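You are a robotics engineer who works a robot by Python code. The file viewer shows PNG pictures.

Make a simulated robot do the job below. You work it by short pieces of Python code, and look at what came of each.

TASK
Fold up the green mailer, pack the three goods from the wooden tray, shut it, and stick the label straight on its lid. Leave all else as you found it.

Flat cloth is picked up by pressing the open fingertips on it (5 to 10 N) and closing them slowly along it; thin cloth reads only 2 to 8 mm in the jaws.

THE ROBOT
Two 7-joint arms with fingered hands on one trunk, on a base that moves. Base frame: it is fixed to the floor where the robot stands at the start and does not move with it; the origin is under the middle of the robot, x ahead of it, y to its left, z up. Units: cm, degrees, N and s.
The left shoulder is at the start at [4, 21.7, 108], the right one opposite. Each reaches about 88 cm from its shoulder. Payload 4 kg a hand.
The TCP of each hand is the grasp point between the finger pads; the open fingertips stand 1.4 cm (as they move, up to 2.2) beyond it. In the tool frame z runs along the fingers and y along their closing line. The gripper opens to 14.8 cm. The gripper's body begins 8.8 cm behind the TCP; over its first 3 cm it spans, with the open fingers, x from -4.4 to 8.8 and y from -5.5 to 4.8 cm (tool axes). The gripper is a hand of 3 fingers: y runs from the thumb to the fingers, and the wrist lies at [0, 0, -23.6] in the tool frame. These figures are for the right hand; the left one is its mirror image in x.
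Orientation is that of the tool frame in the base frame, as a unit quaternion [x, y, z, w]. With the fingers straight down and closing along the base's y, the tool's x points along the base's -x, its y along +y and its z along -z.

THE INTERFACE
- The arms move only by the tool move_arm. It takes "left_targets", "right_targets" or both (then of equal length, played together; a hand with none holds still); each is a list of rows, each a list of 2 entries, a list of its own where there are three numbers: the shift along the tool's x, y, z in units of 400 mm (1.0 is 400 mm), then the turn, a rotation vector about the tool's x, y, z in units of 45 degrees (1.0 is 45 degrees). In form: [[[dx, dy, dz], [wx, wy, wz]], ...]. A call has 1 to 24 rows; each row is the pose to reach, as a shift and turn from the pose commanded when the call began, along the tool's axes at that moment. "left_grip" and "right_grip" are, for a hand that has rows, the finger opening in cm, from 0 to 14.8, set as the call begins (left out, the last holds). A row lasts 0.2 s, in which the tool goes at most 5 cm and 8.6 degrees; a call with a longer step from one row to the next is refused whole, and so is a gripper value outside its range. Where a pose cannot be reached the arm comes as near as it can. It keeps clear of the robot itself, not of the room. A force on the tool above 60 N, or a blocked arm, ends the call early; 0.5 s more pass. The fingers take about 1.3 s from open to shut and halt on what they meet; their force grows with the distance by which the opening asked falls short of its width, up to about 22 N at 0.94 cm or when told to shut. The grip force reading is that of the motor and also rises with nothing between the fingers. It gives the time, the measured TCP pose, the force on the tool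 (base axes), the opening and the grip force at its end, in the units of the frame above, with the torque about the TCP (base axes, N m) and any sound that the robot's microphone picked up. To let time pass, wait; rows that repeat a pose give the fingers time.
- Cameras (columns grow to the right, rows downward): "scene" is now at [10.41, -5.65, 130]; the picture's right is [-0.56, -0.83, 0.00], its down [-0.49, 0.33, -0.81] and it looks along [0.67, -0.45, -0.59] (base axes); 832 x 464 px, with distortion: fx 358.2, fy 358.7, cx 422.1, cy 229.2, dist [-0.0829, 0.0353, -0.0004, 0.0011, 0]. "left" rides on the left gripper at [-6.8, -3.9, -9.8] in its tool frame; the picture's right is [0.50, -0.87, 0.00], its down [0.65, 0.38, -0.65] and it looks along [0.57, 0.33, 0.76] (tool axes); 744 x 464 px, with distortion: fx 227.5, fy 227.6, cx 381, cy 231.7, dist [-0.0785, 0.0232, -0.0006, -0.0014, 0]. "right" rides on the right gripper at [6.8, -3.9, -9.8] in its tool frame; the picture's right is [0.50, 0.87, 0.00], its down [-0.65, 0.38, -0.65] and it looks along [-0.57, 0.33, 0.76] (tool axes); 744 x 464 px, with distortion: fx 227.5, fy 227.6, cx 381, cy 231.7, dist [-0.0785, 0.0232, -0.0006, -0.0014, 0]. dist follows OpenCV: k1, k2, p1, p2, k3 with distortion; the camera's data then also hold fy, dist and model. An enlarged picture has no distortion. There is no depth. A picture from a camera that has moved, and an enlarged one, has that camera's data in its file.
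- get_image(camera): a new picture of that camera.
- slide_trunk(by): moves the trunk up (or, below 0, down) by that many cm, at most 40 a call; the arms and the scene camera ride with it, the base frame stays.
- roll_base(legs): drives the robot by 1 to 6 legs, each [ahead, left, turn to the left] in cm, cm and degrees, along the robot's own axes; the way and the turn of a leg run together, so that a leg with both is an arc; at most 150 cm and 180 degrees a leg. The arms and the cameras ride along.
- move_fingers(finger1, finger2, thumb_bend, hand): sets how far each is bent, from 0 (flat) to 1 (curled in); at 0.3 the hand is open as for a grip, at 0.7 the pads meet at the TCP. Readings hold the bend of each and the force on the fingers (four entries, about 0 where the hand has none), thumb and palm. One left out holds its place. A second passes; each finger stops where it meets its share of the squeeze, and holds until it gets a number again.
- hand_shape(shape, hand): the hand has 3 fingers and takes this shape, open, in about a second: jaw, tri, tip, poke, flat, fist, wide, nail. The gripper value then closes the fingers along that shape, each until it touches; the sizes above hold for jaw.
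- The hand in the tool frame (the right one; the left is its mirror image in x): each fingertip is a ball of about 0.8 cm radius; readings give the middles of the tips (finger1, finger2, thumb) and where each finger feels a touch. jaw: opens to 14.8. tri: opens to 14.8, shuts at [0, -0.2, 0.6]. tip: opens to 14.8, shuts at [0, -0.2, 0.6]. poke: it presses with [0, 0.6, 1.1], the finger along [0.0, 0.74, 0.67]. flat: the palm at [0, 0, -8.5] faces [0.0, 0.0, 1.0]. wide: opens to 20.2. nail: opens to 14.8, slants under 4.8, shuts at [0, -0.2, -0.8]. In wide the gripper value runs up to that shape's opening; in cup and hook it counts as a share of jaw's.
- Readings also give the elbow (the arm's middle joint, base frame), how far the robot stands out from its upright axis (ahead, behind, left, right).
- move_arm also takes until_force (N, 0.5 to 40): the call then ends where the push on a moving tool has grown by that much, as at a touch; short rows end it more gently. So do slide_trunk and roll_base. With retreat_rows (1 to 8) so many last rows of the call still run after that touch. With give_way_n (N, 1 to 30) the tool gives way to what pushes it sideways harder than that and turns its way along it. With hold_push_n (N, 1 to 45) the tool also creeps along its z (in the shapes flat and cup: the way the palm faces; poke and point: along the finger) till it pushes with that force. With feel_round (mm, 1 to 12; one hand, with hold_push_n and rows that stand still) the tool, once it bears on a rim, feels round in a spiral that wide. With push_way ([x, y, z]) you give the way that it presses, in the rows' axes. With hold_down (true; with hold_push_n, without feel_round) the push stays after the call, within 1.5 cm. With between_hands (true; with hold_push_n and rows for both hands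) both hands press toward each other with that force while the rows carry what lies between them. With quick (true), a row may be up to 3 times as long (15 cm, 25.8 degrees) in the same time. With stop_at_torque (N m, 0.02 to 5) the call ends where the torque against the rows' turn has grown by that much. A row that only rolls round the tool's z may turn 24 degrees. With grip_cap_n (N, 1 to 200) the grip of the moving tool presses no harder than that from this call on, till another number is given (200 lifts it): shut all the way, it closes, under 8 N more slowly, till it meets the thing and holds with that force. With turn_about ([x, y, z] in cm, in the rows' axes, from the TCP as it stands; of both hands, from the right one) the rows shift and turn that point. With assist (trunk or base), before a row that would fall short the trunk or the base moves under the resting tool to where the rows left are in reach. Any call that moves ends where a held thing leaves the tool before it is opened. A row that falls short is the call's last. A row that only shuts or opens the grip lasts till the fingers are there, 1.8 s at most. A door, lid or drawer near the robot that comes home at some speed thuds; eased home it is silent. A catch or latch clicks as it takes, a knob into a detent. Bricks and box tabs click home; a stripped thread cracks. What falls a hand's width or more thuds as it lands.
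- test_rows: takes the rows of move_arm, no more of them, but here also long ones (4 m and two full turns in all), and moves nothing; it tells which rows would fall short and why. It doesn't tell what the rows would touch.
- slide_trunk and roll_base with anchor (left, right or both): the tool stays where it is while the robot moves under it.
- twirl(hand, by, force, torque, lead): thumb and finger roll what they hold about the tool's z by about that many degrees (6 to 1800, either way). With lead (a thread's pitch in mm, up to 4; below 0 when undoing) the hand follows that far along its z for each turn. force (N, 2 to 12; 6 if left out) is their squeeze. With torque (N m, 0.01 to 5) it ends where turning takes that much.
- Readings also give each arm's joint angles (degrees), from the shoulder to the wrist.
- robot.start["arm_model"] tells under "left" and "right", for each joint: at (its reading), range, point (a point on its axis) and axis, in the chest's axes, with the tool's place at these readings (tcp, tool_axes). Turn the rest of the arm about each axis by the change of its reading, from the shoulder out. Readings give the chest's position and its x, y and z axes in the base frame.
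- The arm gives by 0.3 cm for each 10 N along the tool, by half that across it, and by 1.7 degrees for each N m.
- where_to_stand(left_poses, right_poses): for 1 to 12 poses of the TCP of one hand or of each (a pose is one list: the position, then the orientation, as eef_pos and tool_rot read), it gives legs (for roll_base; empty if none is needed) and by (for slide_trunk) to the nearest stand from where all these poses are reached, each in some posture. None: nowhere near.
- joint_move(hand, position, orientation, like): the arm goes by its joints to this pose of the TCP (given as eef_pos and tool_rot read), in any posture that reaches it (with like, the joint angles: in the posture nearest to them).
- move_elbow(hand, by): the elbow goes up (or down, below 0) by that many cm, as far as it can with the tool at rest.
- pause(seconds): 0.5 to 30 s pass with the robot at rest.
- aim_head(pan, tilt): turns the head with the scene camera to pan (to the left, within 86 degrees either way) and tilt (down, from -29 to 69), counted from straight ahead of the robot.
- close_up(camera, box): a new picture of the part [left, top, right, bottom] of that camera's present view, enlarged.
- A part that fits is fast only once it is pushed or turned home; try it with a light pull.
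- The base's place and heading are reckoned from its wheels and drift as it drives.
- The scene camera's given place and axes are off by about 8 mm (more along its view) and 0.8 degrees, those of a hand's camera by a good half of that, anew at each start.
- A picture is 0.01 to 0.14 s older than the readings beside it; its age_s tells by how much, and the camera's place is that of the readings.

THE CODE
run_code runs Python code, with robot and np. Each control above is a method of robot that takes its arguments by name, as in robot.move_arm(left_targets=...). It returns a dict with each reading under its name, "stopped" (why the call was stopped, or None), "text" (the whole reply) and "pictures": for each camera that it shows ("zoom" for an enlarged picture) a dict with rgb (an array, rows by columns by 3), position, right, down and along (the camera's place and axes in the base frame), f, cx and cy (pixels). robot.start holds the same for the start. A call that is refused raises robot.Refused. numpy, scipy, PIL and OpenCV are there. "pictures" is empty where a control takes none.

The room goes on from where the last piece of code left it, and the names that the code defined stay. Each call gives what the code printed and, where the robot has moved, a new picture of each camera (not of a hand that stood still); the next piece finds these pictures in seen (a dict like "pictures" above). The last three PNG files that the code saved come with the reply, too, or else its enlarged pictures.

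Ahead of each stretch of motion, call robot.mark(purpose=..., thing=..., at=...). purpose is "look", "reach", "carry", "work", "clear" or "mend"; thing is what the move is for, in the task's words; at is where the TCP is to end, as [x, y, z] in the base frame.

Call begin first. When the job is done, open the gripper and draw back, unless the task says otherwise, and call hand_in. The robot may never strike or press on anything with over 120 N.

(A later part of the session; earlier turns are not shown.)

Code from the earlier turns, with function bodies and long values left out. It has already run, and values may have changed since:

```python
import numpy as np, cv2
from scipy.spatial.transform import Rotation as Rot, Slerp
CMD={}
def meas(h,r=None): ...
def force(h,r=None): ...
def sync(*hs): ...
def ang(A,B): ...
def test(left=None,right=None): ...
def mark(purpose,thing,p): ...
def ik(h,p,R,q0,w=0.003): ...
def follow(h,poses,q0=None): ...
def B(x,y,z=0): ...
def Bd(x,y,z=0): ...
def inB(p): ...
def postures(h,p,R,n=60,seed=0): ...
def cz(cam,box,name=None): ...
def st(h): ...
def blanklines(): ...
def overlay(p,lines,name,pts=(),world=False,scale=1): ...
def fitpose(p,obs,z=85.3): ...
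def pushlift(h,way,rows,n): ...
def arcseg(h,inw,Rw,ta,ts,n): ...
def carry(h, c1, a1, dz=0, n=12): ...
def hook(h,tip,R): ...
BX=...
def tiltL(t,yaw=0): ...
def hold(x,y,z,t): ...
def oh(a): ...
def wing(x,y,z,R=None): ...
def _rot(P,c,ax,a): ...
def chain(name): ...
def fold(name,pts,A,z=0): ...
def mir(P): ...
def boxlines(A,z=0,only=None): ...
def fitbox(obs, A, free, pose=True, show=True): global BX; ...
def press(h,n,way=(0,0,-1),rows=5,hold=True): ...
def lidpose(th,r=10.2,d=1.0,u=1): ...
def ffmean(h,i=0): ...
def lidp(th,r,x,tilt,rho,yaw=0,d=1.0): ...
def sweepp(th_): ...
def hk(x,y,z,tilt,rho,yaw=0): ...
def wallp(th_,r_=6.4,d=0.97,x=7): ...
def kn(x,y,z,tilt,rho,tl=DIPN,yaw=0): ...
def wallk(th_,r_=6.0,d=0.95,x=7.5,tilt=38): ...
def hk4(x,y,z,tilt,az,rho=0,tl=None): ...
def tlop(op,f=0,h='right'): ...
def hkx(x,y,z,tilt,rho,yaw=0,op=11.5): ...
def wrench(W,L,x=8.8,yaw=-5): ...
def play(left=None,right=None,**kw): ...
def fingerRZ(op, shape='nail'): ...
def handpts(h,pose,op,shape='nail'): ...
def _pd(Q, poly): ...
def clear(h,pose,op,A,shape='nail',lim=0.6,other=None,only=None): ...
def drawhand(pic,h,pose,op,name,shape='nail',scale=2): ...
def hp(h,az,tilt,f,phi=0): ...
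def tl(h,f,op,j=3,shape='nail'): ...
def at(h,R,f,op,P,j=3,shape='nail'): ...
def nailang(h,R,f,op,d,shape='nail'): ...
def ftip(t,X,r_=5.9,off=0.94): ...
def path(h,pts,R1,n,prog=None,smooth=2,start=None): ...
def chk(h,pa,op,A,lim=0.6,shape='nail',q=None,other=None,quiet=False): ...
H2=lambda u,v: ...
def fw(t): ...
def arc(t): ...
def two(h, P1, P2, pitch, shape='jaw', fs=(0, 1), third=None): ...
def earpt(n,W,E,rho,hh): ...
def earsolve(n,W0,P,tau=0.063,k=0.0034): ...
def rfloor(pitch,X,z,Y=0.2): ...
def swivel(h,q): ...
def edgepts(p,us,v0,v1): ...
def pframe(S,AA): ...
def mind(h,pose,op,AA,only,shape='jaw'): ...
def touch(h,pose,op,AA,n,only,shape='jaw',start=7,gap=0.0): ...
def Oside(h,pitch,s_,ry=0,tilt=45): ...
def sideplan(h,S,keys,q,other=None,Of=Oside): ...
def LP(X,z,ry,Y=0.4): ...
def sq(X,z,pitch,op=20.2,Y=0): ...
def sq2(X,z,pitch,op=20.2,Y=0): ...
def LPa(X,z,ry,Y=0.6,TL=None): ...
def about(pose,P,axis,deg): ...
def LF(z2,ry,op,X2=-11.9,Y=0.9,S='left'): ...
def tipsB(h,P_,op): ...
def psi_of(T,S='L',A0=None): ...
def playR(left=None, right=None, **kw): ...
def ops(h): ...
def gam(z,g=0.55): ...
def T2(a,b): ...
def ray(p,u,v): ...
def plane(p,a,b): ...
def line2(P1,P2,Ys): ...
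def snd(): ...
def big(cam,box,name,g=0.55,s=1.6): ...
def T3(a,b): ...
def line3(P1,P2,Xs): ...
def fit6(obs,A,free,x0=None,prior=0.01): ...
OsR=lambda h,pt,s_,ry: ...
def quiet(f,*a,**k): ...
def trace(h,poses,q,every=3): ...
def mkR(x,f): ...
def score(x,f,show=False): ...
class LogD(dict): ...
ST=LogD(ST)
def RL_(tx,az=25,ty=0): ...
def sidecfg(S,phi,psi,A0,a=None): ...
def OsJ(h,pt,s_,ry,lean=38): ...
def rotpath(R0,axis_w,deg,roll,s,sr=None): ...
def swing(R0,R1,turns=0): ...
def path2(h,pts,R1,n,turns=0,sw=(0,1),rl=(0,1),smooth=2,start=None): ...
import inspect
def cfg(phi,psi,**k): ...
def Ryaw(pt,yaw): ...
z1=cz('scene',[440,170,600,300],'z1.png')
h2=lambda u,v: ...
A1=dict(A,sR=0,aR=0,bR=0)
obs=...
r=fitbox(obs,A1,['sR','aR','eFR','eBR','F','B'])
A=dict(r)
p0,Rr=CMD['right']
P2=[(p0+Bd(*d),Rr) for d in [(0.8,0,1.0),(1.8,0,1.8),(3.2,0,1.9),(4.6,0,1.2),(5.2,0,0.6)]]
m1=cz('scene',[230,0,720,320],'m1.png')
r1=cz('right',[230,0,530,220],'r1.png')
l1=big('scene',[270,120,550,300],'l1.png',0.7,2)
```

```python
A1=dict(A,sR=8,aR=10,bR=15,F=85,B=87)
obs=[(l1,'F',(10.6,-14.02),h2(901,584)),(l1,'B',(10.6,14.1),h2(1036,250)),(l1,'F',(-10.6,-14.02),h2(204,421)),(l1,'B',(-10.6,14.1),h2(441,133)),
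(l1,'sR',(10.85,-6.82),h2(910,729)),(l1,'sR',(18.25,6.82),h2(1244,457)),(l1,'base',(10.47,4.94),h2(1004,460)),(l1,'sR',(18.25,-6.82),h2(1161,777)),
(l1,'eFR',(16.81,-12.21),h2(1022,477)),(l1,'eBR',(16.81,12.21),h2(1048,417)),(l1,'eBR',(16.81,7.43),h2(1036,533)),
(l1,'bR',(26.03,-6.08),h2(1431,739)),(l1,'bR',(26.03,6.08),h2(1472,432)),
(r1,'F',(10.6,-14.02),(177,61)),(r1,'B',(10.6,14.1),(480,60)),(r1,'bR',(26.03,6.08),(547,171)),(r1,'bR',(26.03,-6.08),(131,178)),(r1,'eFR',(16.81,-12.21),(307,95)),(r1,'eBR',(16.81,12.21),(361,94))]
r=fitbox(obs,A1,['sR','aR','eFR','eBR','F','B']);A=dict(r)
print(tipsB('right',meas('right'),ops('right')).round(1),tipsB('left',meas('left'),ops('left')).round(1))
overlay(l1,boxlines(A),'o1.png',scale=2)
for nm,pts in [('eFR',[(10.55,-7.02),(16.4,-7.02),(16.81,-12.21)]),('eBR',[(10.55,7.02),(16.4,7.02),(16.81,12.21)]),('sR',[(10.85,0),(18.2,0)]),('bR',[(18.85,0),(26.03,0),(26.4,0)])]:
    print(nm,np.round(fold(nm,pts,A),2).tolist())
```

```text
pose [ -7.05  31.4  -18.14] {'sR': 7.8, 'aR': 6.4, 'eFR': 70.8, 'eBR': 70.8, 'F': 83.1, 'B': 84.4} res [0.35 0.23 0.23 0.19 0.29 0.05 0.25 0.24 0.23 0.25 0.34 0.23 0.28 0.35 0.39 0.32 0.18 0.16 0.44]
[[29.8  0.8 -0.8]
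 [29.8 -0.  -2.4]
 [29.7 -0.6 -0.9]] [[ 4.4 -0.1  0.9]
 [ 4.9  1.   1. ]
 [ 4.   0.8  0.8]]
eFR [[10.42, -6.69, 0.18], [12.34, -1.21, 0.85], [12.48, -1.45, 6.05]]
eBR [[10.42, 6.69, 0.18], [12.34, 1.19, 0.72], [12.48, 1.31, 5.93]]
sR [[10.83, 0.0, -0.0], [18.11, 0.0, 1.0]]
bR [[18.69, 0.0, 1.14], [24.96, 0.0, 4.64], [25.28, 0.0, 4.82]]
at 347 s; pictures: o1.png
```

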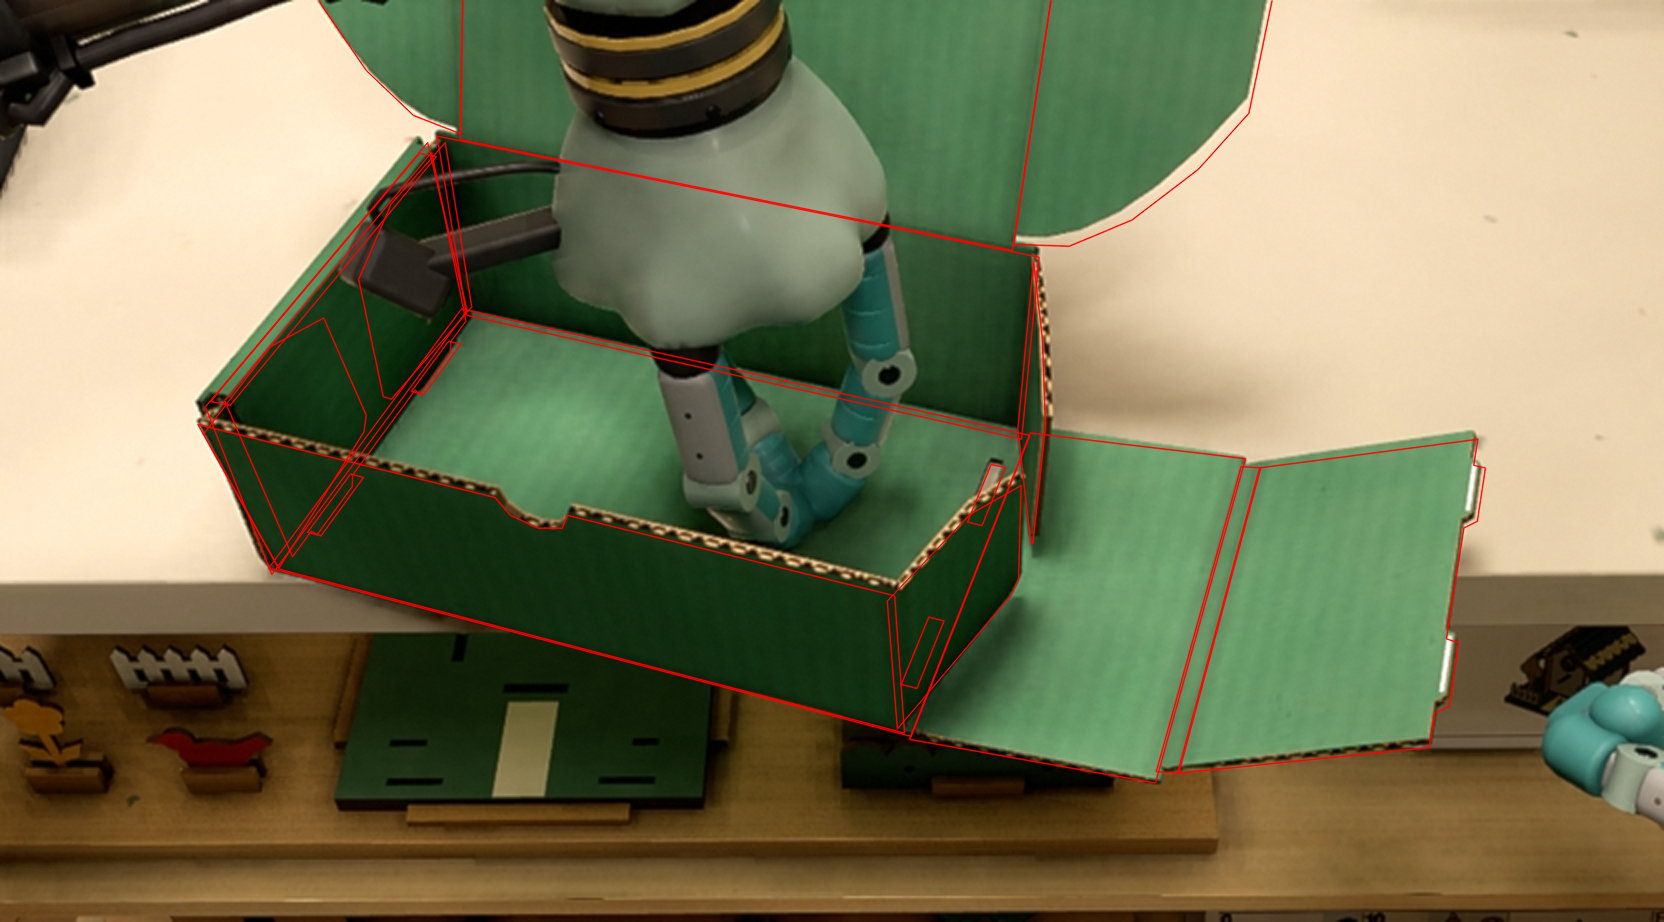

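```python
A['bR']=15;A['aR']=6
def cfg(phi,psi,**k):
    a=min(max(psi*0.3,6),35) if psi<125 else psi-90
    e=71 if phi<24 else min(90,90-np.degrees(np.arcsin(min(1,0.75/np.tan(np.radians(phi))/5.9))))
    return dict(A,sR=phi,aR=a,bR=psi-a,eFR=max(e,71),eBR=max(e,71),**k)
ml=meas('left');print(inB(ml[0]).round(2),inB(CMD['left'][0]).round(2))
RLn=RL_(8,20);PhN=(B(-2.5,0.6,inB(ml[0])[2]),RLn)
print('left new',chk('left',[PhN],0,cfg(90,90),1.2,'jaw'), ang(RLn,ml[1]))
oth=('left',PhN,0,'jaw')
q=np.array(ST['r']['right_joint angles'])
RA=[]
for phi,pt,yaw,Y in [(8,0,6,-2.6),(16,0,6,-2.6),(24,0,6,-2.6),(32,1,5,-2.4),(41,2,4,-2.1),(52,4,3,-1.7),(65,6,2,-1.2),(78,8,1,-0.6),(90,10,0,0)]:
    AA=cfg(phi,21);c_,s_=np.cos(np.radians(phi)),np.sin(np.radians(phi));d=np.array([c_,0,s_]);n=np.array([s_,0,-c_]);R_=Ryaw(pt,yaw)
    tip=np.array([10.85,Y,0])+(6.2 if phi<60 else 5.9)*d+1.5*n
    P_,t,dd=touch('right',(B(*tip)-R_[:,2]*0.6,R_),0,AA,n,['sR','aR'],start=1.5)
    q,e=follow('right',[P_],q);RA.append(P_)
    print(phi,inB(P_[0]).round(1),t,dd,q.round(),round(e,2),clear('right',P_,0,AA,'jaw',1.0,other=oth))
qA=q.copy()
```

```text
[4.3  0.59 1.48] [4.26 0.62 1.57]
  l 0 [-2.5  0.6  1.5] 0.0 {'f1>base': (0.07, 'tip', 'in'), 'f2>base': (0.19, 'tip', 'in'), 'f3>base': (0.0, 'tip', 'in'), 'f1>table': (0.42, 'tip'), 'f2>table': (0.54, 'tip'), 'f3>table': (0.35, 'tip')}
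left end q [  87.   26.  -81.   87. -124.  112.   57.] worst 0.0 elbow [-35.  18. 107.]
left new [  87.     25.99  -81.19   87.37 -123.89  112.3    56.7 ] 12.877675926187345
8 [17.9 -2.7 -1.3] 0.7 (0.0, 'f3>aR', (0.0, 'mid', 'out')) [   9.   45.  -28.  117.  -71.   33. -140.] 0.0 {'f1>sR': (0.29, 'dist', 'out'), 'f3>sR': (0.08, 'dist', 'out'), 'f1>aR': (0.18, 'dist', 'out'), 'f3>aR': (0.0, 'mid', 'out'), 'f1>bR': (0.18, 'dist', 'out'), 'f3>bR': (0.0, 'mid', 'out')}
16 [17.9 -2.7 -0.1] 0.4 (0.01, 'f3>aR', (0.01, 'dist', 'out')) [  11.   46.  -28.  118.  -72.   32. -136.] 0.0 {'f1>sR': (0.2, 'dist', 'out'), 'f3>sR': (0.04, 'dist', 'out'), 'f1>aR': (0.17, 'dist', 'out'), 'f3>aR': (0.01, 'dist', 'out'), 'f1>bR': (0.17, 'dist', 'out'), 'f3>bR': (0.06, 'dist', 'out')}
24 [17.8 -2.7  1. ] 0.1 (0.01, 'f3>sR', (0.01, 'dist', 'out')) [  12.   47.  -29.  120.  -73.   31. -133.] 0.0 {'f1>sR': (0.16, 'dist', 'out'), 'f3>sR': (0.01, 'dist', 'out'), 'f1>aR': (0.18, 'dist', 'out'), 'f3>aR': (0.01, 'dist', 'out'), 'f1>bR': (0.23, 'dist', 'out'), 'f3>bR': (0.04, 'dist', 'out')}
32 [17.5 -2.5  2. ] -0.0 (0.0, 'f3>sR', (0.0, 'dist', 'out')) [  15.   48.  -31.  120.  -74.   31. -129.] 0.0 {'f1>sR': (0.1, 'tip', 'out'), 'f3>sR': (0.0, 'dist', 'out'), 'f1>aR': (0.13, 'dist', 'out'), 'f3>aR': (0.02, 'dist', 'out'), 'f1>bR': (0.26, 'dist', 'out'), 'f3>bR': (0.1, 'dist', 'out')}
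41 [17.  -2.1  3. ] -0.1 (0.0, 'f3>sR', (0.0, 'tip', 'out')) [  19.   49.  -33.  121.  -76.   31. -125.] 0.0 {'f1>sR': (0.07, 'tip', 'out'), 'f2>sR': (0.97, 'tip', 'out'), 'f3>sR': (0.0, 'tip', 'out'), 'f1>aR': (0.16, 'dist', 'out'), 'f3>aR': (0.09, 'dist', 'out'), 'f1>bR': (0.38, 'dist', 'out'), 'f3>bR': (0.29, 'dist', 'out')}
52 [16.3 -1.7  4.1] -0.2 (-0.0, 'f3>sR', (-0.0, 'tip', 'out')) [  24.   50.  -36.  121.  -80.   32. -118.] 0.0 {'f1>sR': (0.05, 'tip', 'out'), 'f2>sR': (0.83, 'tip', 'out'), 'f3>sR': (-0.0, 'tip', 'out'), 'f1>aR': (0.23, 'dist', 'out'), 'f3>aR': (0.15, 'dist', 'out'), 'f1>bR': (0.53, 'dist', 'out'), 'f3>bR': (0.43, 'dist', 'out')}
65 [15.1 -1.2  4.9] -0.3 (0.0, 'f3>sR', (0.0, 'tip', 'out')) [  29.   49.  -39.  120.  -85.   33. -112.] 0.0 {'f1>sR': (0.05, 'tip', 'out'), 'f2>sR': (0.64, 'tip', 'out'), 'f3>sR': (0.0, 'tip', 'out'), 'f1>aR': (0.39, 'dist', 'out'), 'f3>aR': (0.34, 'dist', 'out'), 'f1>bR': (0.78, 'dist', 'out'), 'f3>bR': (0.73, 'dist', 'out')}
78 [13.8 -0.6  5.6] -0.4 (0.0, 'f3>sR', (0.0, 'tip', 'out')) [  34.   48.  -42.  119.  -89.   36. -108.] 0.0 {'f1>sR': (0.03, 'tip', 'out'), 'f2>sR': (0.42, 'tip', 'out'), 'f3>sR': (0.0, 'tip', 'out'), 'f1>aR': (0.4, 'tip', 'out'), 'f3>aR': (0.39, 'tip', 'out'), 'f1>bR': (0.85, 'dist', 'out'), 'f3>bR': (0.83, 'dist', 'out')}
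90 [12.5 -0.   6. ] -0.5 (0.0, 'f1>sR', (0.0, 'tip', 'out')) [  39.   47.  -44.  118.  -92.   38. -105.] 0.0 {'f2>eFR': (0.83, 'tip', 'out'), 'f3>eFR': (0.4, 'tip', 'out'), 'f1>eBR': (0.38, 'tip', 'out'), 'f2>eBR': (0.78, 'tip', 'out'), 'f1>sR': (0.0, 'tip', 'out'), 'f2>sR': (0.21, 'tip', 'out'), 'f3>sR': (0.0, 'tip', 'out'), 'f1>aR': (0.37, 'tip', 'out'), 'f3>aR': (0.37, 'tip', 'out'), 'f1>bR': (0.91, 'dist', 'out'), 'f3>bR': (0.91, 'dist', 'out')}
at 347 s; pictures: none, as the robot has not moved
```

```python
PhN=(B(-2.5,0.6,inB(ml[0])[2]),ml[1]);oth=('left',PhN,0,'jaw')
for ps in (60,90,110,130): print(ps,clear('left',PhN,0,cfg(90,ps),'jaw',1.5))
def psi_of(P_,op,phi=90,p0=21,h='right'):
    psi=p0
    while mind(h,P_,op,cfg(phi,psi),['bR'],'jaw')[0]<0 and psi<178: psi+=1
    return psi
q=qA.copy();RB=[];psi=21
for s_,pt,ry,Y,z in [(0.0,10,0,0,4.2),(0.06,8,0,0,5.4),(0.16,5,0,-0.1,5.8),(0.28,3,0,-0.3,5.9),(0.41,0,1,-0.6,5.9),(0.54,-2,2,-0.9,5.9),(0.67,-4,3,-1.3,5.9),(0.8,-4,4,-1.6,5.9),(0.91,-4,5,-1.9,5.8),(1,-4,6,-2.1,5.5),(1,-4,7,-2.1,4.3),(1,-4,7,-2.1,3.1),(1,-4,7,-2.1,2.1),(1,-4,7,-2.1,1.3)]:
    R_=OsJ('right',pt,s_,ry);P_=at('right',R_,1,6.4,(12.0,Y,z),shape='jaw')
    t=0
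    while mind('right',P_,6.4,cfg(90,21),['sR'],'jaw')[0]<-0.02 and t<10: P_=(P_[0]+Bd(0.1,0,0),R_);t+=1
    psi=psi_of(P_,6.4,p0=psi);q,e=follow('right',[P_],q);RB.append(P_)
    o,d,n=pframe('R',cfg(90,psi));T=tipsB('right',P_,6.4)
    print(s_,psi,'al',round((T[2]-o)@d,1),T.round(1).tolist(),q.round().astype(int).tolist(),round(e,2),{k:v[:2] for k,v in clear('right',P_,6.4,cfg(90,psi),'jaw',0.8,other=oth).items()})
```

```text
60 {'f1>base': (0.08, 'tip', 'in'), 'f2>base': (0.18, 'tip', 'in'), 'f3>base': (-0.0, 'tip', 'in'), 'f1>table': (0.43, 'tip'), 'f2>table': (0.53, 'tip'), 'f3>table': (0.35, 'tip')}
90 {'f1>base': (0.08, 'tip', 'in'), 'f2>base': (0.18, 'tip', 'in'), 'f3>base': (-0.0, 'tip', 'in'), 'f1>table': (0.43, 'tip'), 'f2>table': (0.53, 'tip'), 'f3>table': (0.35, 'tip')}
110 {'f1>base': (0.08, 'tip', 'in'), 'f2>base': (0.18, 'tip', 'in'), 'f3>base': (-0.0, 'tip', 'in'), 'f1>table': (0.43, 'tip'), 'f2>table': (0.53, 'tip'), 'f3>table': (0.35, 'tip')}
130 {'f1>base': (0.08, 'tip', 'in'), 'f2>base': (0.18, 'tip', 'in'), 'f3>base': (-0.0, 'tip', 'in'), 'f1>table': (0.43, 'tip'), 'f2>table': (0.53, 'tip'), 'f3>table': (0.35, 'tip')}
0.0 21 al 2.0 [[11.0, 3.5, 10.1], [12.0, 0.0, 4.2], [11.0, -3.5, 10.1]] [42, 46, -44, 119, -95, 39, -99] 0.0 {'f2>eFR': (0.77, 'tip'), 'f2>eBR': (0.73, 'tip'), 'f2>sR': (0.21, 'tip'), 'f1>bR': (0.03, 'tip'), 'f3>bR': (0.03, 'tip')}
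0.06 21 al 3.3 [[11.1, 3.6, 11.2], [12.0, 0.0, 5.4], [10.6, -3.3, 11.3]] [42, 46, -43, 123, -108, 41, -84] 0.0 {'f2>eBR': (0.79, 'tip'), 'f2>sR': (0.21, 'tip'), 'f1>bR': (0.57, 'tip'), 'f3>bR': (0.13, 'tip')}
0.16 26 al 3.8 [[11.3, 3.7, 11.5], [12.0, -0.1, 5.8], [9.9, -3.1, 11.7]] [41, 44, -40, 129, -129, 49, -67] 0.0 {'f2>sR': (0.21, 'tip'), 'f3>bR': (0.01, 'tip')}
0.28 38 al 4.0 [[11.3, 3.8, 11.5], [12.0, -0.3, 5.9], [9.0, -2.8, 11.7]] [44, 40, -41, 135, -149, 66, -54] 0.0 {'f2>eFR': (0.73, 'tip'), 'f2>sR': (0.21, 'tip'), 'f3>bR': (0.07, 'tip')}
0.41 47 al 4.3 [[11.6, 3.7, 11.3], [12.0, -0.6, 5.9], [8.2, -2.4, 11.5]] [55, 41, -53, 138, -163, 77, -39] 0.43 {'f2>eFR': (0.6, 'tip'), 'f2>sR': (0.21, 'tip'), 'f3>bR': (0.03, 'tip')}
0.54 57 al 4.4 [[11.7, 3.7, 11.1], [12.0, -0.9, 5.9], [7.5, -1.8, 11.1]] [90, 41, -89, 138, -163, 77, -9] 1.62 {'f2>eFR': (0.53, 'tip'), 'f2>sR': (0.21, 'tip'), 'f3>bR': (0.07, 'tip')}
0.67 66 al 4.5 [[11.9, 3.5, 10.8], [12.0, -1.3, 5.9], [6.9, -1.2, 10.6]] [118, 26, -119, 138, -163, 77, 23] 0.75 {'f2>eFR': (0.51, 'tip'), 'f2>sR': (0.21, 'tip'), 'f3>bR': (0.05, 'tip')}
0.8 76 al 4.5 [[12.0, 3.5, 10.6], [12.0, -1.6, 5.9], [6.4, -0.5, 9.9]] [120, 18, -118, 134, -154, 85, 24] 0.0 {'f2>eFR': (0.51, 'tip'), 'f2>sR': (0.21, 'tip'), 'f3>bR': (0.06, 'tip')}
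0.91 85 al 4.4 [[12.2, 3.4, 10.2], [12.0, -1.9, 5.8], [6.3, 0.1, 9.1]] [121, 12, -116, 127, -142, 89, 21] 0.0 {'f2>eFR': (0.51, 'tip'), 'f2>sR': (0.21, 'tip'), 'f3>bR': (-0.0, 'tip')}
1 97 al 4.2 [[12.4, 3.4, 9.7], [12.0, -2.1, 5.5], [6.3, 0.6, 8.2]] [121, 9, -116, 121, -135, 92, 18] 0.0 {'f2>eFR': (0.51, 'tip'), 'f2>sR': (0.21, 'tip'), 'f3>bR': (0.05, 'tip')}
1 111 al 4.1 [[12.5, 3.4, 8.5], [12.0, -2.1, 4.3], [6.3, 0.6, 7.1]] [120, 9, -117, 122, -137, 92, 20] 0.0 {'f2>eFR': (0.51, 'tip'), 'f2>sR': (0.21, 'tip'), 'f3>bR': (-0.0, 'tip')}
1 126 al 4.4 [[12.5, 3.4, 7.3], [12.0, -2.1, 3.1], [6.3, 0.6, 5.9]] [118, 8, -118, 123, -139, 92, 21] 0.0 {'f2>eFR': (0.51, 'tip'), 'f1>sR': (0.73, 'tip'), 'f2>sR': (0.21, 'tip'), 'f1>aR': (0.73, 'tip'), 'f3>bR': (0.06, 'tip')}
1 135 al 4.8 [[12.5, 3.4, 6.3], [12.0, -2.1, 2.1], [6.3, 0.6, 4.9]] [117, 8, -118, 123, -140, 92, 22] 0.0 {'f2>eFR': (0.51, 'tip'), 'f1>sR': (0.73, 'tip'), 'f2>sR': (0.21, 'tip'), 'f3>bR': (0.02, 'tip')}
1 141 al 5.2 [[12.5, 3.4, 5.5], [12.0, -2.1, 1.3], [6.3, 0.6, 4.1]] [116, 8, -119, 123, -142, 92, 23] 0.0 {'f2>eFR': (0.51, 'tip'), 'f1>sR': (0.73, 'tip'), 'f2>sR': (0.21, 'tip'), 'f3>bR': (0.02, 'tip')}
at 347 s; pictures: none, as the robot has not moved
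```

```python
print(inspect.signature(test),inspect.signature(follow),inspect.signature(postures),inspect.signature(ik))
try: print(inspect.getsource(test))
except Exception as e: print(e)
print([ (j['range']) for j in robot.start['arm_model']['right']['joints']] if 'joints' in robot.start['arm_model']['right'] else robot.start['arm_model']['right'])
Pin=path('right',[B(24,-1.6,-1.8),RA[0][0]],RA[0][1],4)
print(test(right=Pin[1::2]+RA[2::2]+RB))
```

```text
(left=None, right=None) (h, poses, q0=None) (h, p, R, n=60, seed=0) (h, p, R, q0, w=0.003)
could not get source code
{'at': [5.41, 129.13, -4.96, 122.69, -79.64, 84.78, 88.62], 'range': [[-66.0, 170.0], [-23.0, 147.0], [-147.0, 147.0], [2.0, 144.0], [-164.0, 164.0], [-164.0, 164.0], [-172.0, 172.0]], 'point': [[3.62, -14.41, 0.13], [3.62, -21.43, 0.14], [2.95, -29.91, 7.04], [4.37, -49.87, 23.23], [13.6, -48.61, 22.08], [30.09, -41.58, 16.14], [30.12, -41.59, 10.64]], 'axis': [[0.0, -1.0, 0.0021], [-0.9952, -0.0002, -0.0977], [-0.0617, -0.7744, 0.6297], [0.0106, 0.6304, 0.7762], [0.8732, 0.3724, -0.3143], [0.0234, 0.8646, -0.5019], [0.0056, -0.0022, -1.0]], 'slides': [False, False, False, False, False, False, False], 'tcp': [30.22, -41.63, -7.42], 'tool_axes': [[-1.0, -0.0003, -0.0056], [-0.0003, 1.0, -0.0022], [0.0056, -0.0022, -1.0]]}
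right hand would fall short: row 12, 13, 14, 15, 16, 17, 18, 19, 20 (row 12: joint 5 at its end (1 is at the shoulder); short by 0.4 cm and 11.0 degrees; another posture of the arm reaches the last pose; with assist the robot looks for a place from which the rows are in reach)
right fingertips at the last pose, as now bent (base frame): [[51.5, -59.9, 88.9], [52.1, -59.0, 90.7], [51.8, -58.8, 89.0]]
at 349 s; pictures: scene
```

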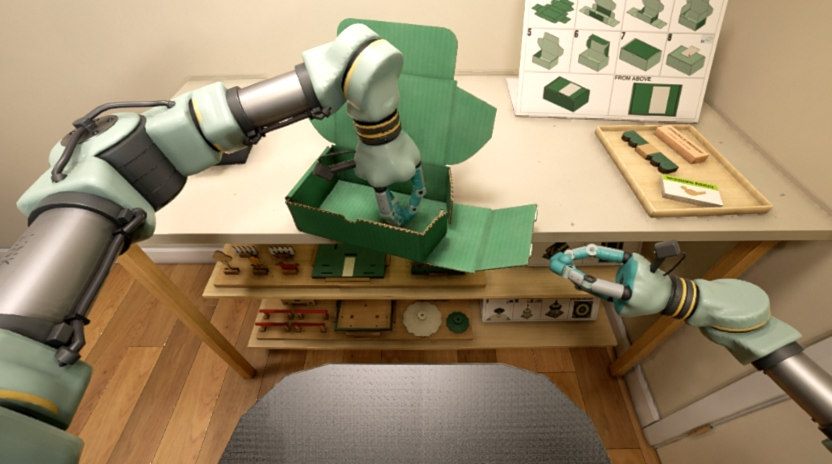

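```python
def rollpath(pm,sm,n=10,lean=38,ry=6):
    Ra=OsJ('right',10,0,0);Rb=OsJ('right',-4,1,ry,lean)
    Rm=Slerp([0,1],Rot.from_matrix([hp('right',0,90-pm,1),Rb]))(sm).as_matrix()
    d1,d2=ang(Ra,Rm),ang(Rm,Rb);u=np.linspace(0,1,n+1)[1:]
    return Slerp([0,d1/(d1+d2),1],Rot.from_matrix([Ra,Rm,Rb]))(u).as_matrix(),d1+d2
for pm,sm in [(45,0),(60,0),(70,0),(45,0.2),(60,0.2),(60,0.4),(75,0.2)]:
    Rs,d=rollpath(pm,sm);q=qA.copy();out=[];PP=[RB[0],RB[1]]
    for i,R_ in enumerate(Rs):
        P_=at('right',R_,1,6.4,(11.85,-2.1*(i+1)/10,5.8),shape='jaw');PP.append(P_)
    for P_ in PP: q,e=follow('right',[P_],q);out.append((int(q[3]),int(q[4]),round(e,1)))
    print(pm,sm,round(d),out)
    print('   ',test(right=Pin[1::2]+RA[2::2]+PP[1:]+RB[-3::2])[:230])
```

```text
45 0 104 [(118, -94, np.float64(0.0)), (123, -107, np.float64(0.0)), (120, -107, np.float64(0.0)), (120, -114, np.float64(0.0)), (118, -117, np.float64(0.0)), (120, -125, np.float64(0.0)), (124, -137, np.float64(0.0)), (127, -147, np.float64(0.0)), (128, -155, np.float64(0.0)), (127, -161, np.float64(0.0)), (124, -162, np.float64(0.0)), (121, -162, np.float64(0.0))]
    every row is in reach
right fingertips at the last pose, as now bent (base frame): [[51.1, -59.8, 88.9], [52.2, -59.0, 91.0], [51.8, -58.9, 89.1]]
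60 0 117 [(118, -94, np.float64(0.0)), (123, -107, np.float64(0.0)), (120, -108, np.float64(0.0)), (119, -115, np.float64(0.0)), (117, -118, np.float64(0.0)), (112, -119, np.float64(0.0)), (114, -126, np.float64(0.0)), (119, -136, np.float64(0.0)), (122, -146, np.float64(0.0)), (123, -154, np.float64(0.0)), (123, -160, np.float64(0.0)), (121, -162, np.float64(0.0))]
    every row is in reach
right fingertips at the last pose, as now bent (base frame): [[51.9, -60.0, 89.0], [52.1, -59.0, 90.5], [52.0, -58.6, 88.9]]
70 0 127 [(118, -94, np.float64(0.0)), (123, -107, np.float64(0.0)), (120, -109, np.float64(0.0)), (119, -115, np.float64(0.0)), (115, -118, np.float64(0.0)), (110, -119, np.float64(0.0)), (106, -121, np.float64(0.0)), (112, -131, np.float64(0.0)), (116, -140, np.float64(0.0)), (120, -149, np.float64(0.0)), (121, -157, np.float64(0.0)), (121, -162, np.float64(0.0))]
    right hand would fall short: row 12, 13, 14, 15 (row 12: the arm would meet the other arm; short by 0.5 cm and 9.0 degrees; another posture of the arm reaches the last pose; with assist the robot looks for a place from which the r
45 0.2 95 [(118, -94, np.float64(0.0)), (123, -107, np.float64(0.0)), (123, -113, np.float64(0.0)), (125, -124, np.float64(0.0)), (125, -130, np.float64(0.0)), (123, -134, np.float64(0.0)), (125, -142, np.float64(0.0)), (127, -151, np.float64(0.0)), (127, -158, np.float64(0.0)), (126, -162, np.float64(0.0)), (124, -162, np.float64(0.0)), (121, -162, np.float64(0.0))]
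    every row is in reach
right fingertips at the last pose, as now bent (base frame): [[51.3, -59.9, 88.9], [52.2, -59.1, 90.8], [51.8, -58.8, 89.0]]
60 0.2 105 [(118, -94, np.float64(0.0)), (123, -107, np.float64(0.0)), (122, -113, np.float64(0.0)), (124, -123, np.float64(0.0)), (123, -128, np.float64(0.0)), (120, -131, np.float64(0.0)), (116, -132, np.float64(0.0)), (120, -141, np.float64(0.0)), (122, -149, np.float64(0.0)), (123, -156, np.float64(0.0)), (122, -161, np.float64(0.0)), (121, -162, np.float64(0.0))]
    every row is in reach
right fingertips at the last pose, as now bent (base frame): [[51.3, -59.9, 88.9], [52.2, -59.1, 90.7], [51.8, -58.8, 89.0]]
60 0.4 97 [(118, -94, np.float64(0.0)), (123, -107, np.float64(0.0)), (124, -116, np.float64(0.0)), (127, -129, np.float64(0.0)), (128, -137, np.float64(0.0)), (127, -142, np.float64(0.0)), (124, -144, np.float64(0.0)), (121, -146, np.float64(0.0)), (122, -153, np.float64(0.0)), (123, -159, np.float64(0.0)), (122, -162, np.float64(0.0)), (121, -162, np.float64(0.0))]
    every row is in reach
right fingertips at the last pose, as now bent (base frame): [[51.4, -59.9, 88.8], [52.1, -59.0, 90.7], [51.9, -58.8, 88.9]]
75 0.2 118 [(118, -94, np.float64(0.0)), (123, -107, np.float64(0.0)), (122, -113, np.float64(0.0)), (123, -123, np.float64(0.0)), (121, -127, np.float64(0.0)), (117, -129, np.float64(0.0)), (111, -129, np.float64(0.0)), (111, -133, np.float64(0.0)), (115, -142, np.float64(0.0)), (118, -150, np.float64(0.0)), (120, -157, np.float64(0.0)), (121, -162, np.float64(0.0))]
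    right hand would fall short: row 12, 13, 14, 15, 16 (row 12: the arm would meet the other arm; short by 0.4 cm and 6.0 degrees; another posture of the arm reaches the last pose; with assist the robot looks for a place from which t
at 356 s; pictures: scene
```

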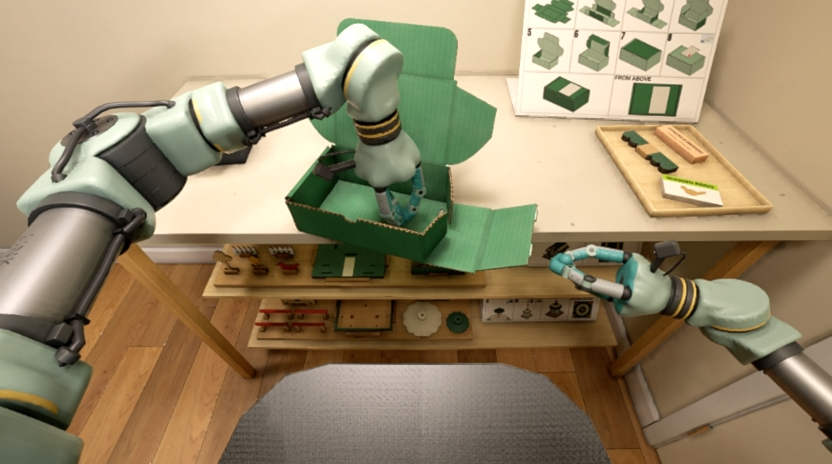

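```python
Rs,d=rollpath(50,0.15,n=12);q=qA.copy();RC=[RB[0],RB[1]]
for i,R_ in enumerate(Rs): RC.append(at('right',R_,1,6.4,(11.9,-2.1*(i+1)/12,5.8 if i<10 else 5.8-0.25*(i-9)),shape='jaw'))
RC+=[at('right',OsJ('right',-4,1,7),1,6.4,(11.9,-2.1,z),shape='jaw') for z in (4.2,3.1,2.1,1.4)]
psi=21
for P_ in RC:
    psi=psi_of(P_,6.4,p0=psi);q,e=follow('right',[P_],q);o,d,n=pframe('R',cfg(90,psi));T=tipsB('right',P_,6.4)
    print(psi,'al',round((T[2]-o)@d,1),T.round(1).tolist(),q.round().astype(int).tolist(),round(e,2),{k:v[:2] for k,v in clear('right',P_,6.4,cfg(90,psi),'jaw',0.5,other=oth).items()})
print(chk('right',Pin,0,cfg(8,21),1.2,'jaw'))
```

```text
21 al 2.0 [[11.0, 3.5, 10.1], [12.0, 0.0, 4.2], [11.0, -3.5, 10.1]] [42, 46, -44, 119, -95, 39, -99] 0.0 {'f2>sR': (0.21, 'tip'), 'f1>bR': (0.03, 'tip'), 'f3>bR': (0.03, 'tip')}
21 al 3.3 [[11.1, 3.6, 11.2], [12.0, 0.0, 5.4], [10.6, -3.3, 11.3]] [42, 46, -43, 123, -108, 41, -84] 0.0 {'f2>sR': (0.21, 'tip'), 'f3>bR': (0.13, 'tip')}
28 al 3.6 [[10.2, 3.4, 11.5], [11.9, -0.2, 5.8], [9.9, -3.5, 11.5]] [50, 46, -47, 122, -110, 49, -83] 0.0 {'f2>sR': (0.11, 'tip'), 'f1>bR': (0.24, 'tip'), 'f3>bR': (0.04, 'tip')}
42 al 3.6 [[9.5, 3.3, 11.2], [11.9, -0.4, 5.8], [9.0, -3.6, 11.2]] [57, 44, -51, 124, -119, 59, -75] 0.0 {'f2>sR': (0.11, 'tip'), 'f1>bR': (0.38, 'tip'), 'f3>bR': (0.05, 'tip')}
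55 al 3.7 [[8.9, 3.3, 10.8], [11.9, -0.5, 5.8], [8.2, -3.6, 10.8]] [64, 42, -55, 124, -125, 69, -70] 0.0 {'f2>sR': (0.11, 'tip'), 'f1>bR': (0.44, 'tip'), 'f3>bR': (0.02, 'tip')}
68 al 3.9 [[8.4, 3.2, 10.3], [11.9, -0.7, 5.8], [7.4, -3.6, 10.2]] [71, 39, -60, 123, -128, 79, -67] 0.0 {'f2>eFR': (0.47, 'tip'), 'f2>sR': (0.11, 'tip'), 'f1>bR': (0.48, 'tip'), 'f3>bR': (0.06, 'tip')}
79 al 4.1 [[7.9, 3.2, 9.7], [11.9, -0.9, 5.8], [6.7, -3.6, 9.5]] [78, 35, -66, 120, -130, 87, -65] 0.0 {'f2>eFR': (0.43, 'tip'), 'f2>sR': (0.11, 'tip'), 'f1>bR': (0.41, 'tip'), 'f3>bR': (0.02, 'tip')}
83 al 4.4 [[8.3, 3.5, 9.6], [11.9, -1.0, 5.8], [6.3, -3.1, 9.3]] [80, 33, -68, 123, -138, 93, -56] 0.0 {'f2>eFR': (0.41, 'tip'), 'f2>sR': (0.11, 'tip'), 'f3>bR': (0.03, 'tip')}
85 al 4.7 [[8.9, 3.7, 9.7], [11.9, -1.2, 5.8], [6.0, -2.5, 9.1]] [83, 31, -71, 125, -146, 99, -47] 0.0 {'f2>eFR': (0.41, 'tip'), 'f2>sR': (0.11, 'tip'), 'f3>bR': (0.0, 'tip')}
87 al 4.8 [[9.6, 3.8, 9.7], [11.9, -1.4, 5.8], [5.8, -1.9, 9.0]] [86, 28, -75, 126, -152, 106, -39] 0.0 {'f2>eFR': (0.41, 'tip'), 'f2>sR': (0.11, 'tip'), 'f3>bR': (0.01, 'tip')}
89 al 4.9 [[10.2, 3.9, 9.8], [11.9, -1.6, 5.8], [5.7, -1.3, 8.9]] [89, 25, -78, 126, -158, 113, -32] 0.0 {'f2>eFR': (0.41, 'tip'), 'f2>sR': (0.11, 'tip'), 'f3>bR': (0.04, 'tip')}
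90 al 4.8 [[10.9, 3.8, 9.8], [11.9, -1.7, 5.8], [5.7, -0.6, 8.7]] [92, 21, -82, 126, -162, 120, -26] 0.0 {'f2>eFR': (0.41, 'tip'), 'f2>sR': (0.11, 'tip'), 'f3>bR': (0.01, 'tip')}
95 al 4.6 [[11.7, 3.6, 9.7], [11.9, -1.9, 5.5], [5.9, 0.0, 8.4]] [96, 18, -88, 124, -163, 125, -18] 0.0 {'f2>eFR': (0.41, 'tip'), 'f2>sR': (0.11, 'tip'), 'f3>bR': (0.06, 'tip')}
99 al 4.3 [[12.3, 3.4, 9.5], [11.9, -2.1, 5.3], [6.2, 0.6, 8.0]] [99, 14, -92, 121, -163, 129, -12] 0.0 {'f2>eFR': (0.41, 'tip'), 'f2>sR': (0.11, 'tip'), 'f3>bR': (0.01, 'tip')}
112 al 4.2 [[12.4, 3.4, 8.4], [11.9, -2.1, 4.2], [6.2, 0.6, 7.0]] [99, 14, -94, 122, -163, 126, -8] 0.0 {'f2>eFR': (0.41, 'tip'), 'f2>sR': (0.11, 'tip'), 'f3>bR': (0.01, 'tip')}
125 al 4.5 [[12.4, 3.4, 7.3], [11.9, -2.1, 3.1], [6.2, 0.6, 5.9]] [98, 14, -96, 122, -163, 125, -6] 0.0 {'f2>eFR': (0.41, 'tip'), 'f2>sR': (0.11, 'tip'), 'f3>bR': (0.04, 'tip')}
134 al 4.9 [[12.4, 3.4, 6.3], [11.9, -2.1, 2.1], [6.2, 0.6, 4.9]] [98, 14, -98, 122, -163, 123, -4] 0.0 {'f2>eFR': (0.41, 'tip'), 'f2>sR': (0.11, 'tip'), 'f3>bR': (0.01, 'tip')}
140 al 5.3 [[12.4, 3.4, 5.6], [11.9, -2.1, 1.4], [6.2, 0.6, 4.2]] [98, 14, -99, 122, -163, 122, -3] 0.0 {'f2>eFR': (0.41, 'tip'), 'f2>sR': (0.11, 'tip'), 'f3>bR': (0.06, 'tip')}
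  r 3 [17.9 -2.7 -1.3] 0.0 {'f1>sR': (0.29, 'dist', 'out'), 'f3>sR': (0.08, 'dist', 'out'), 'f1>aR': (0.18, 'dist', 'out'), 'f3>aR': (0.0, 'mid', 'out'), 'f1>bR': (0.18, 'dist', 'out'), 'f3>bR': (0.0, 'mid', 'out')}
right end q [  10.   45.  -29.  117.  -69.   32. -141.] worst 0.0 elbow [47. -9. 82.]
[  10.02   45.43  -29.38  116.77  -68.97   32.04 -140.67]
at 356 s; pictures: none, as the robot has not moved
```

```python
mark('mend','right side wall of the green mailer',RA[0][0]+[0,0,-0.3])
Pin=path('right',[B(24,-1.6,-1.9),RA[0][0]+[0,0,-0.4]],RA[0][1],7)
Rl=CMD['left'][1]
PL=[(B(*p),Rl) for p in [(4.2,0.6,2.4),(3.6,0.6,3.3),(1.9,0.6,3.6),(0,0.6,3.6),(-1.6,0.6,3.3),(-2.4,0.6,2.7),(-2.5,0.6,2.2)]]
playR(left=PL,right=Pin)
print(ST['r']['stopped'],force('right'),force('left'),inB(meas('left')[0]).round(2))
if abs(force('left')[2])<3: sync('left')
press('left',22)
print(ST['r']['stopped'],force('right'),force('left'),inB(meas('left')[0]).round(2))
m1=cz('scene',[230,0,720,320],'m1.png');overlay(m1,boxlines(A),'o1.png',scale=2)
```

```text
None [0.07 0.7  0.6 ] [ 0.34 -0.64  2.2 ] [-2.34  0.55  1.65]
None [ 0.02 -0.81  0.  ] [-2.68 -0.62 23.5 ] [-2.36  0.57  1.6 ]
at 360 s; pictures: scene, right, left, m1.png, o1.png
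```

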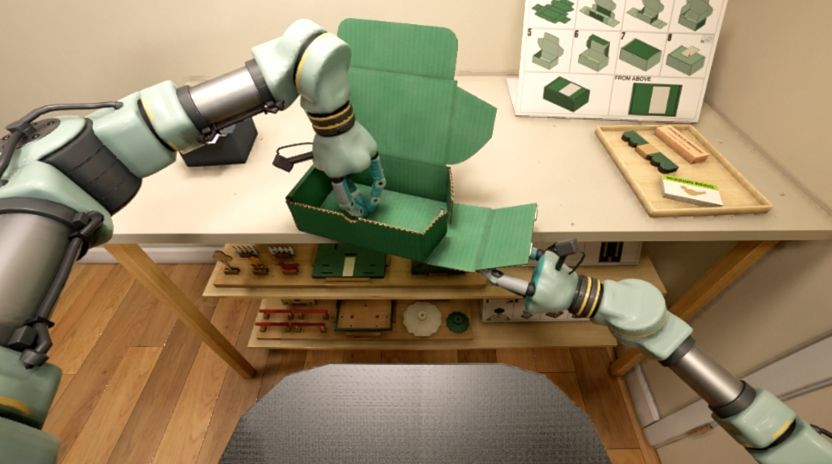

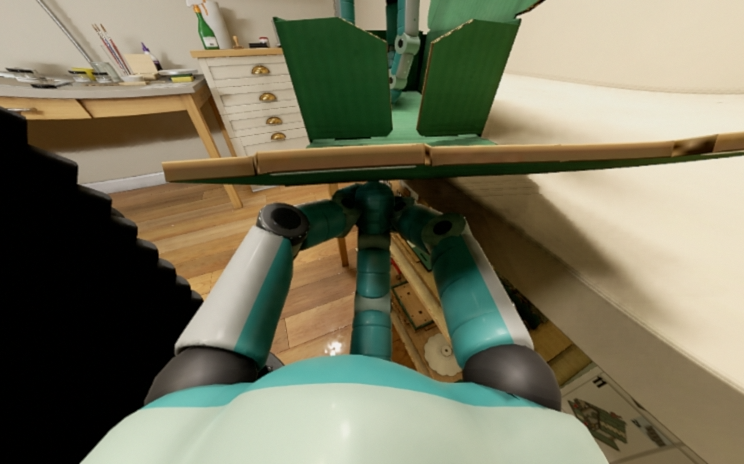

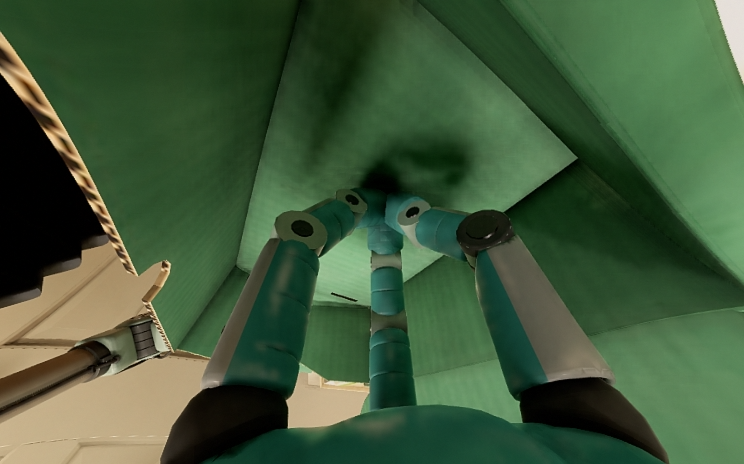

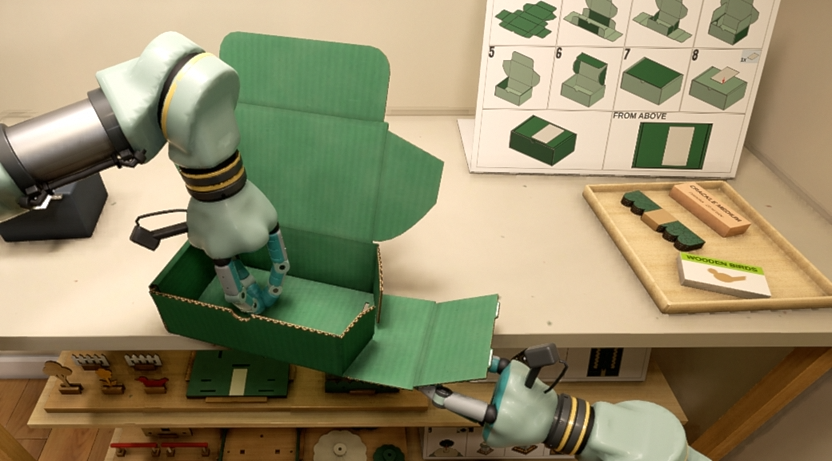

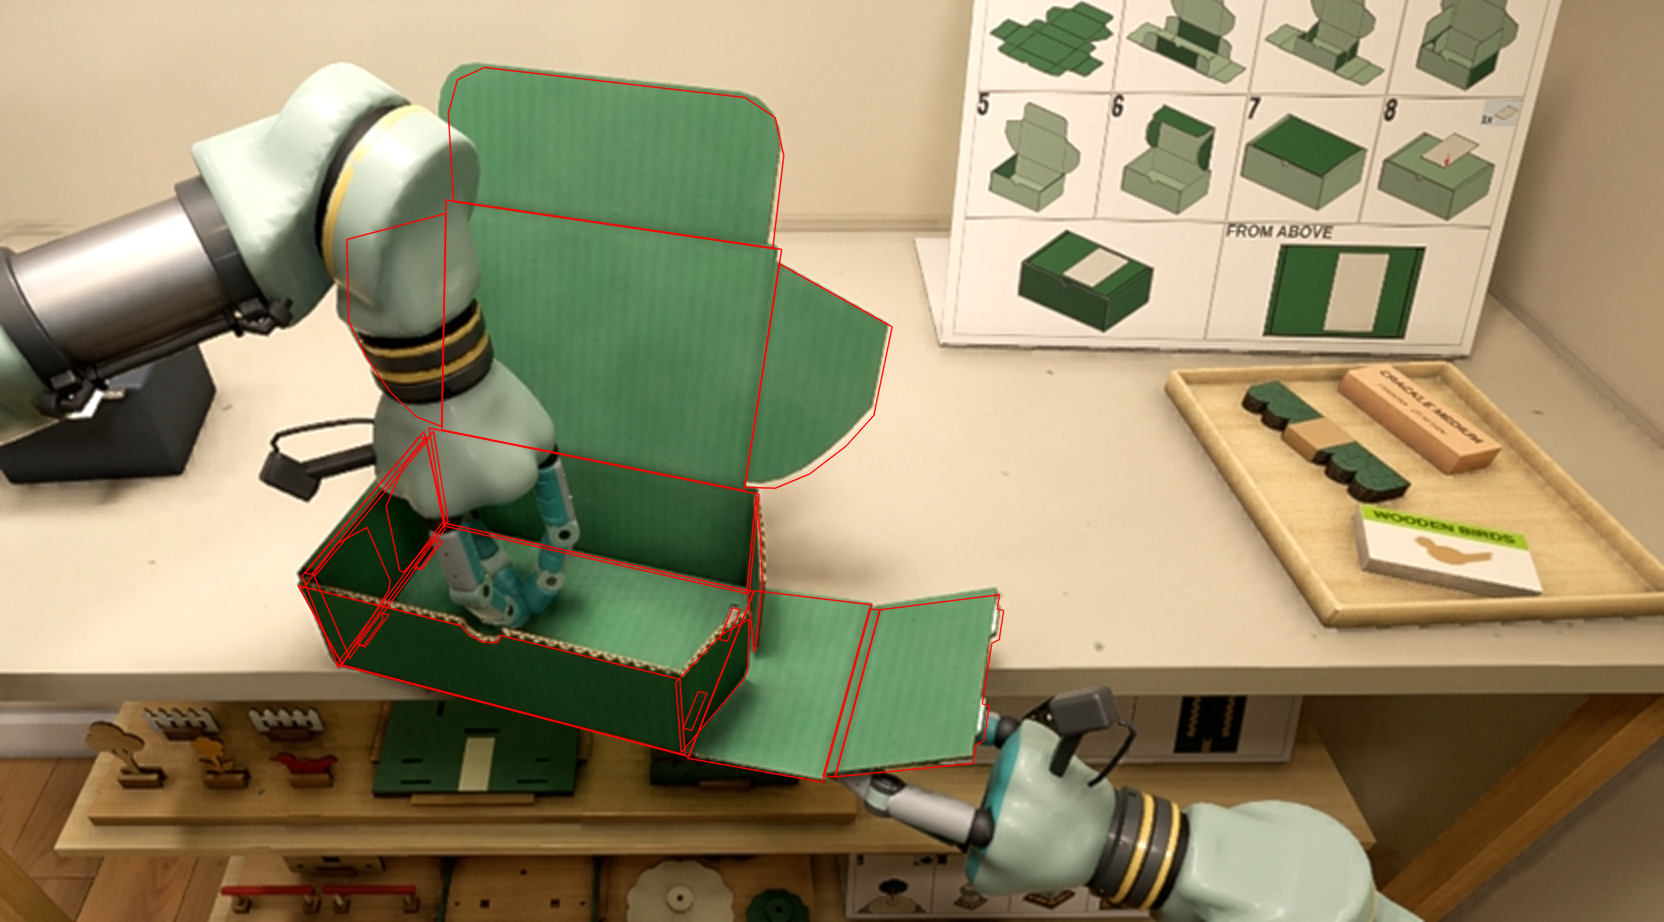

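```python
mark('work','right side wall of the green mailer',RA[-1][0])
play(right=RA[1:5],until_force=7)
print(ST['r']['stopped'],force('right'),force('left'),inB(meas('right')[0]).round(2),inB(meas('left')[0]).round(2),ST['r']['right_finger forces'],ST['r']['right_bend'])
z1=cz('scene',[380,130,580,290],'z1.png')
```

```text
!! ["stopped in row 4 (right hand): the force on the tool changed by as much as was asked; the commanded pose now lies on the row's line, as far along as the tool got"]
stopped in row 4 (right hand): the force on the tool changed by as much as was asked; the commanded pose now lies on the row's line, as far along as the tool got [ 5.07 -0.53 -0.6 ] [-3.9 -1.7 21.6] [17.83 -2.48  1.79] [-2.43  0.68  1.44] [0.0, 9.5, 0.0, 0.1, 0.0, 0.0] [0.75, 0.82, 0.83]
at 362 s; pictures: scene, right, z1.png
```

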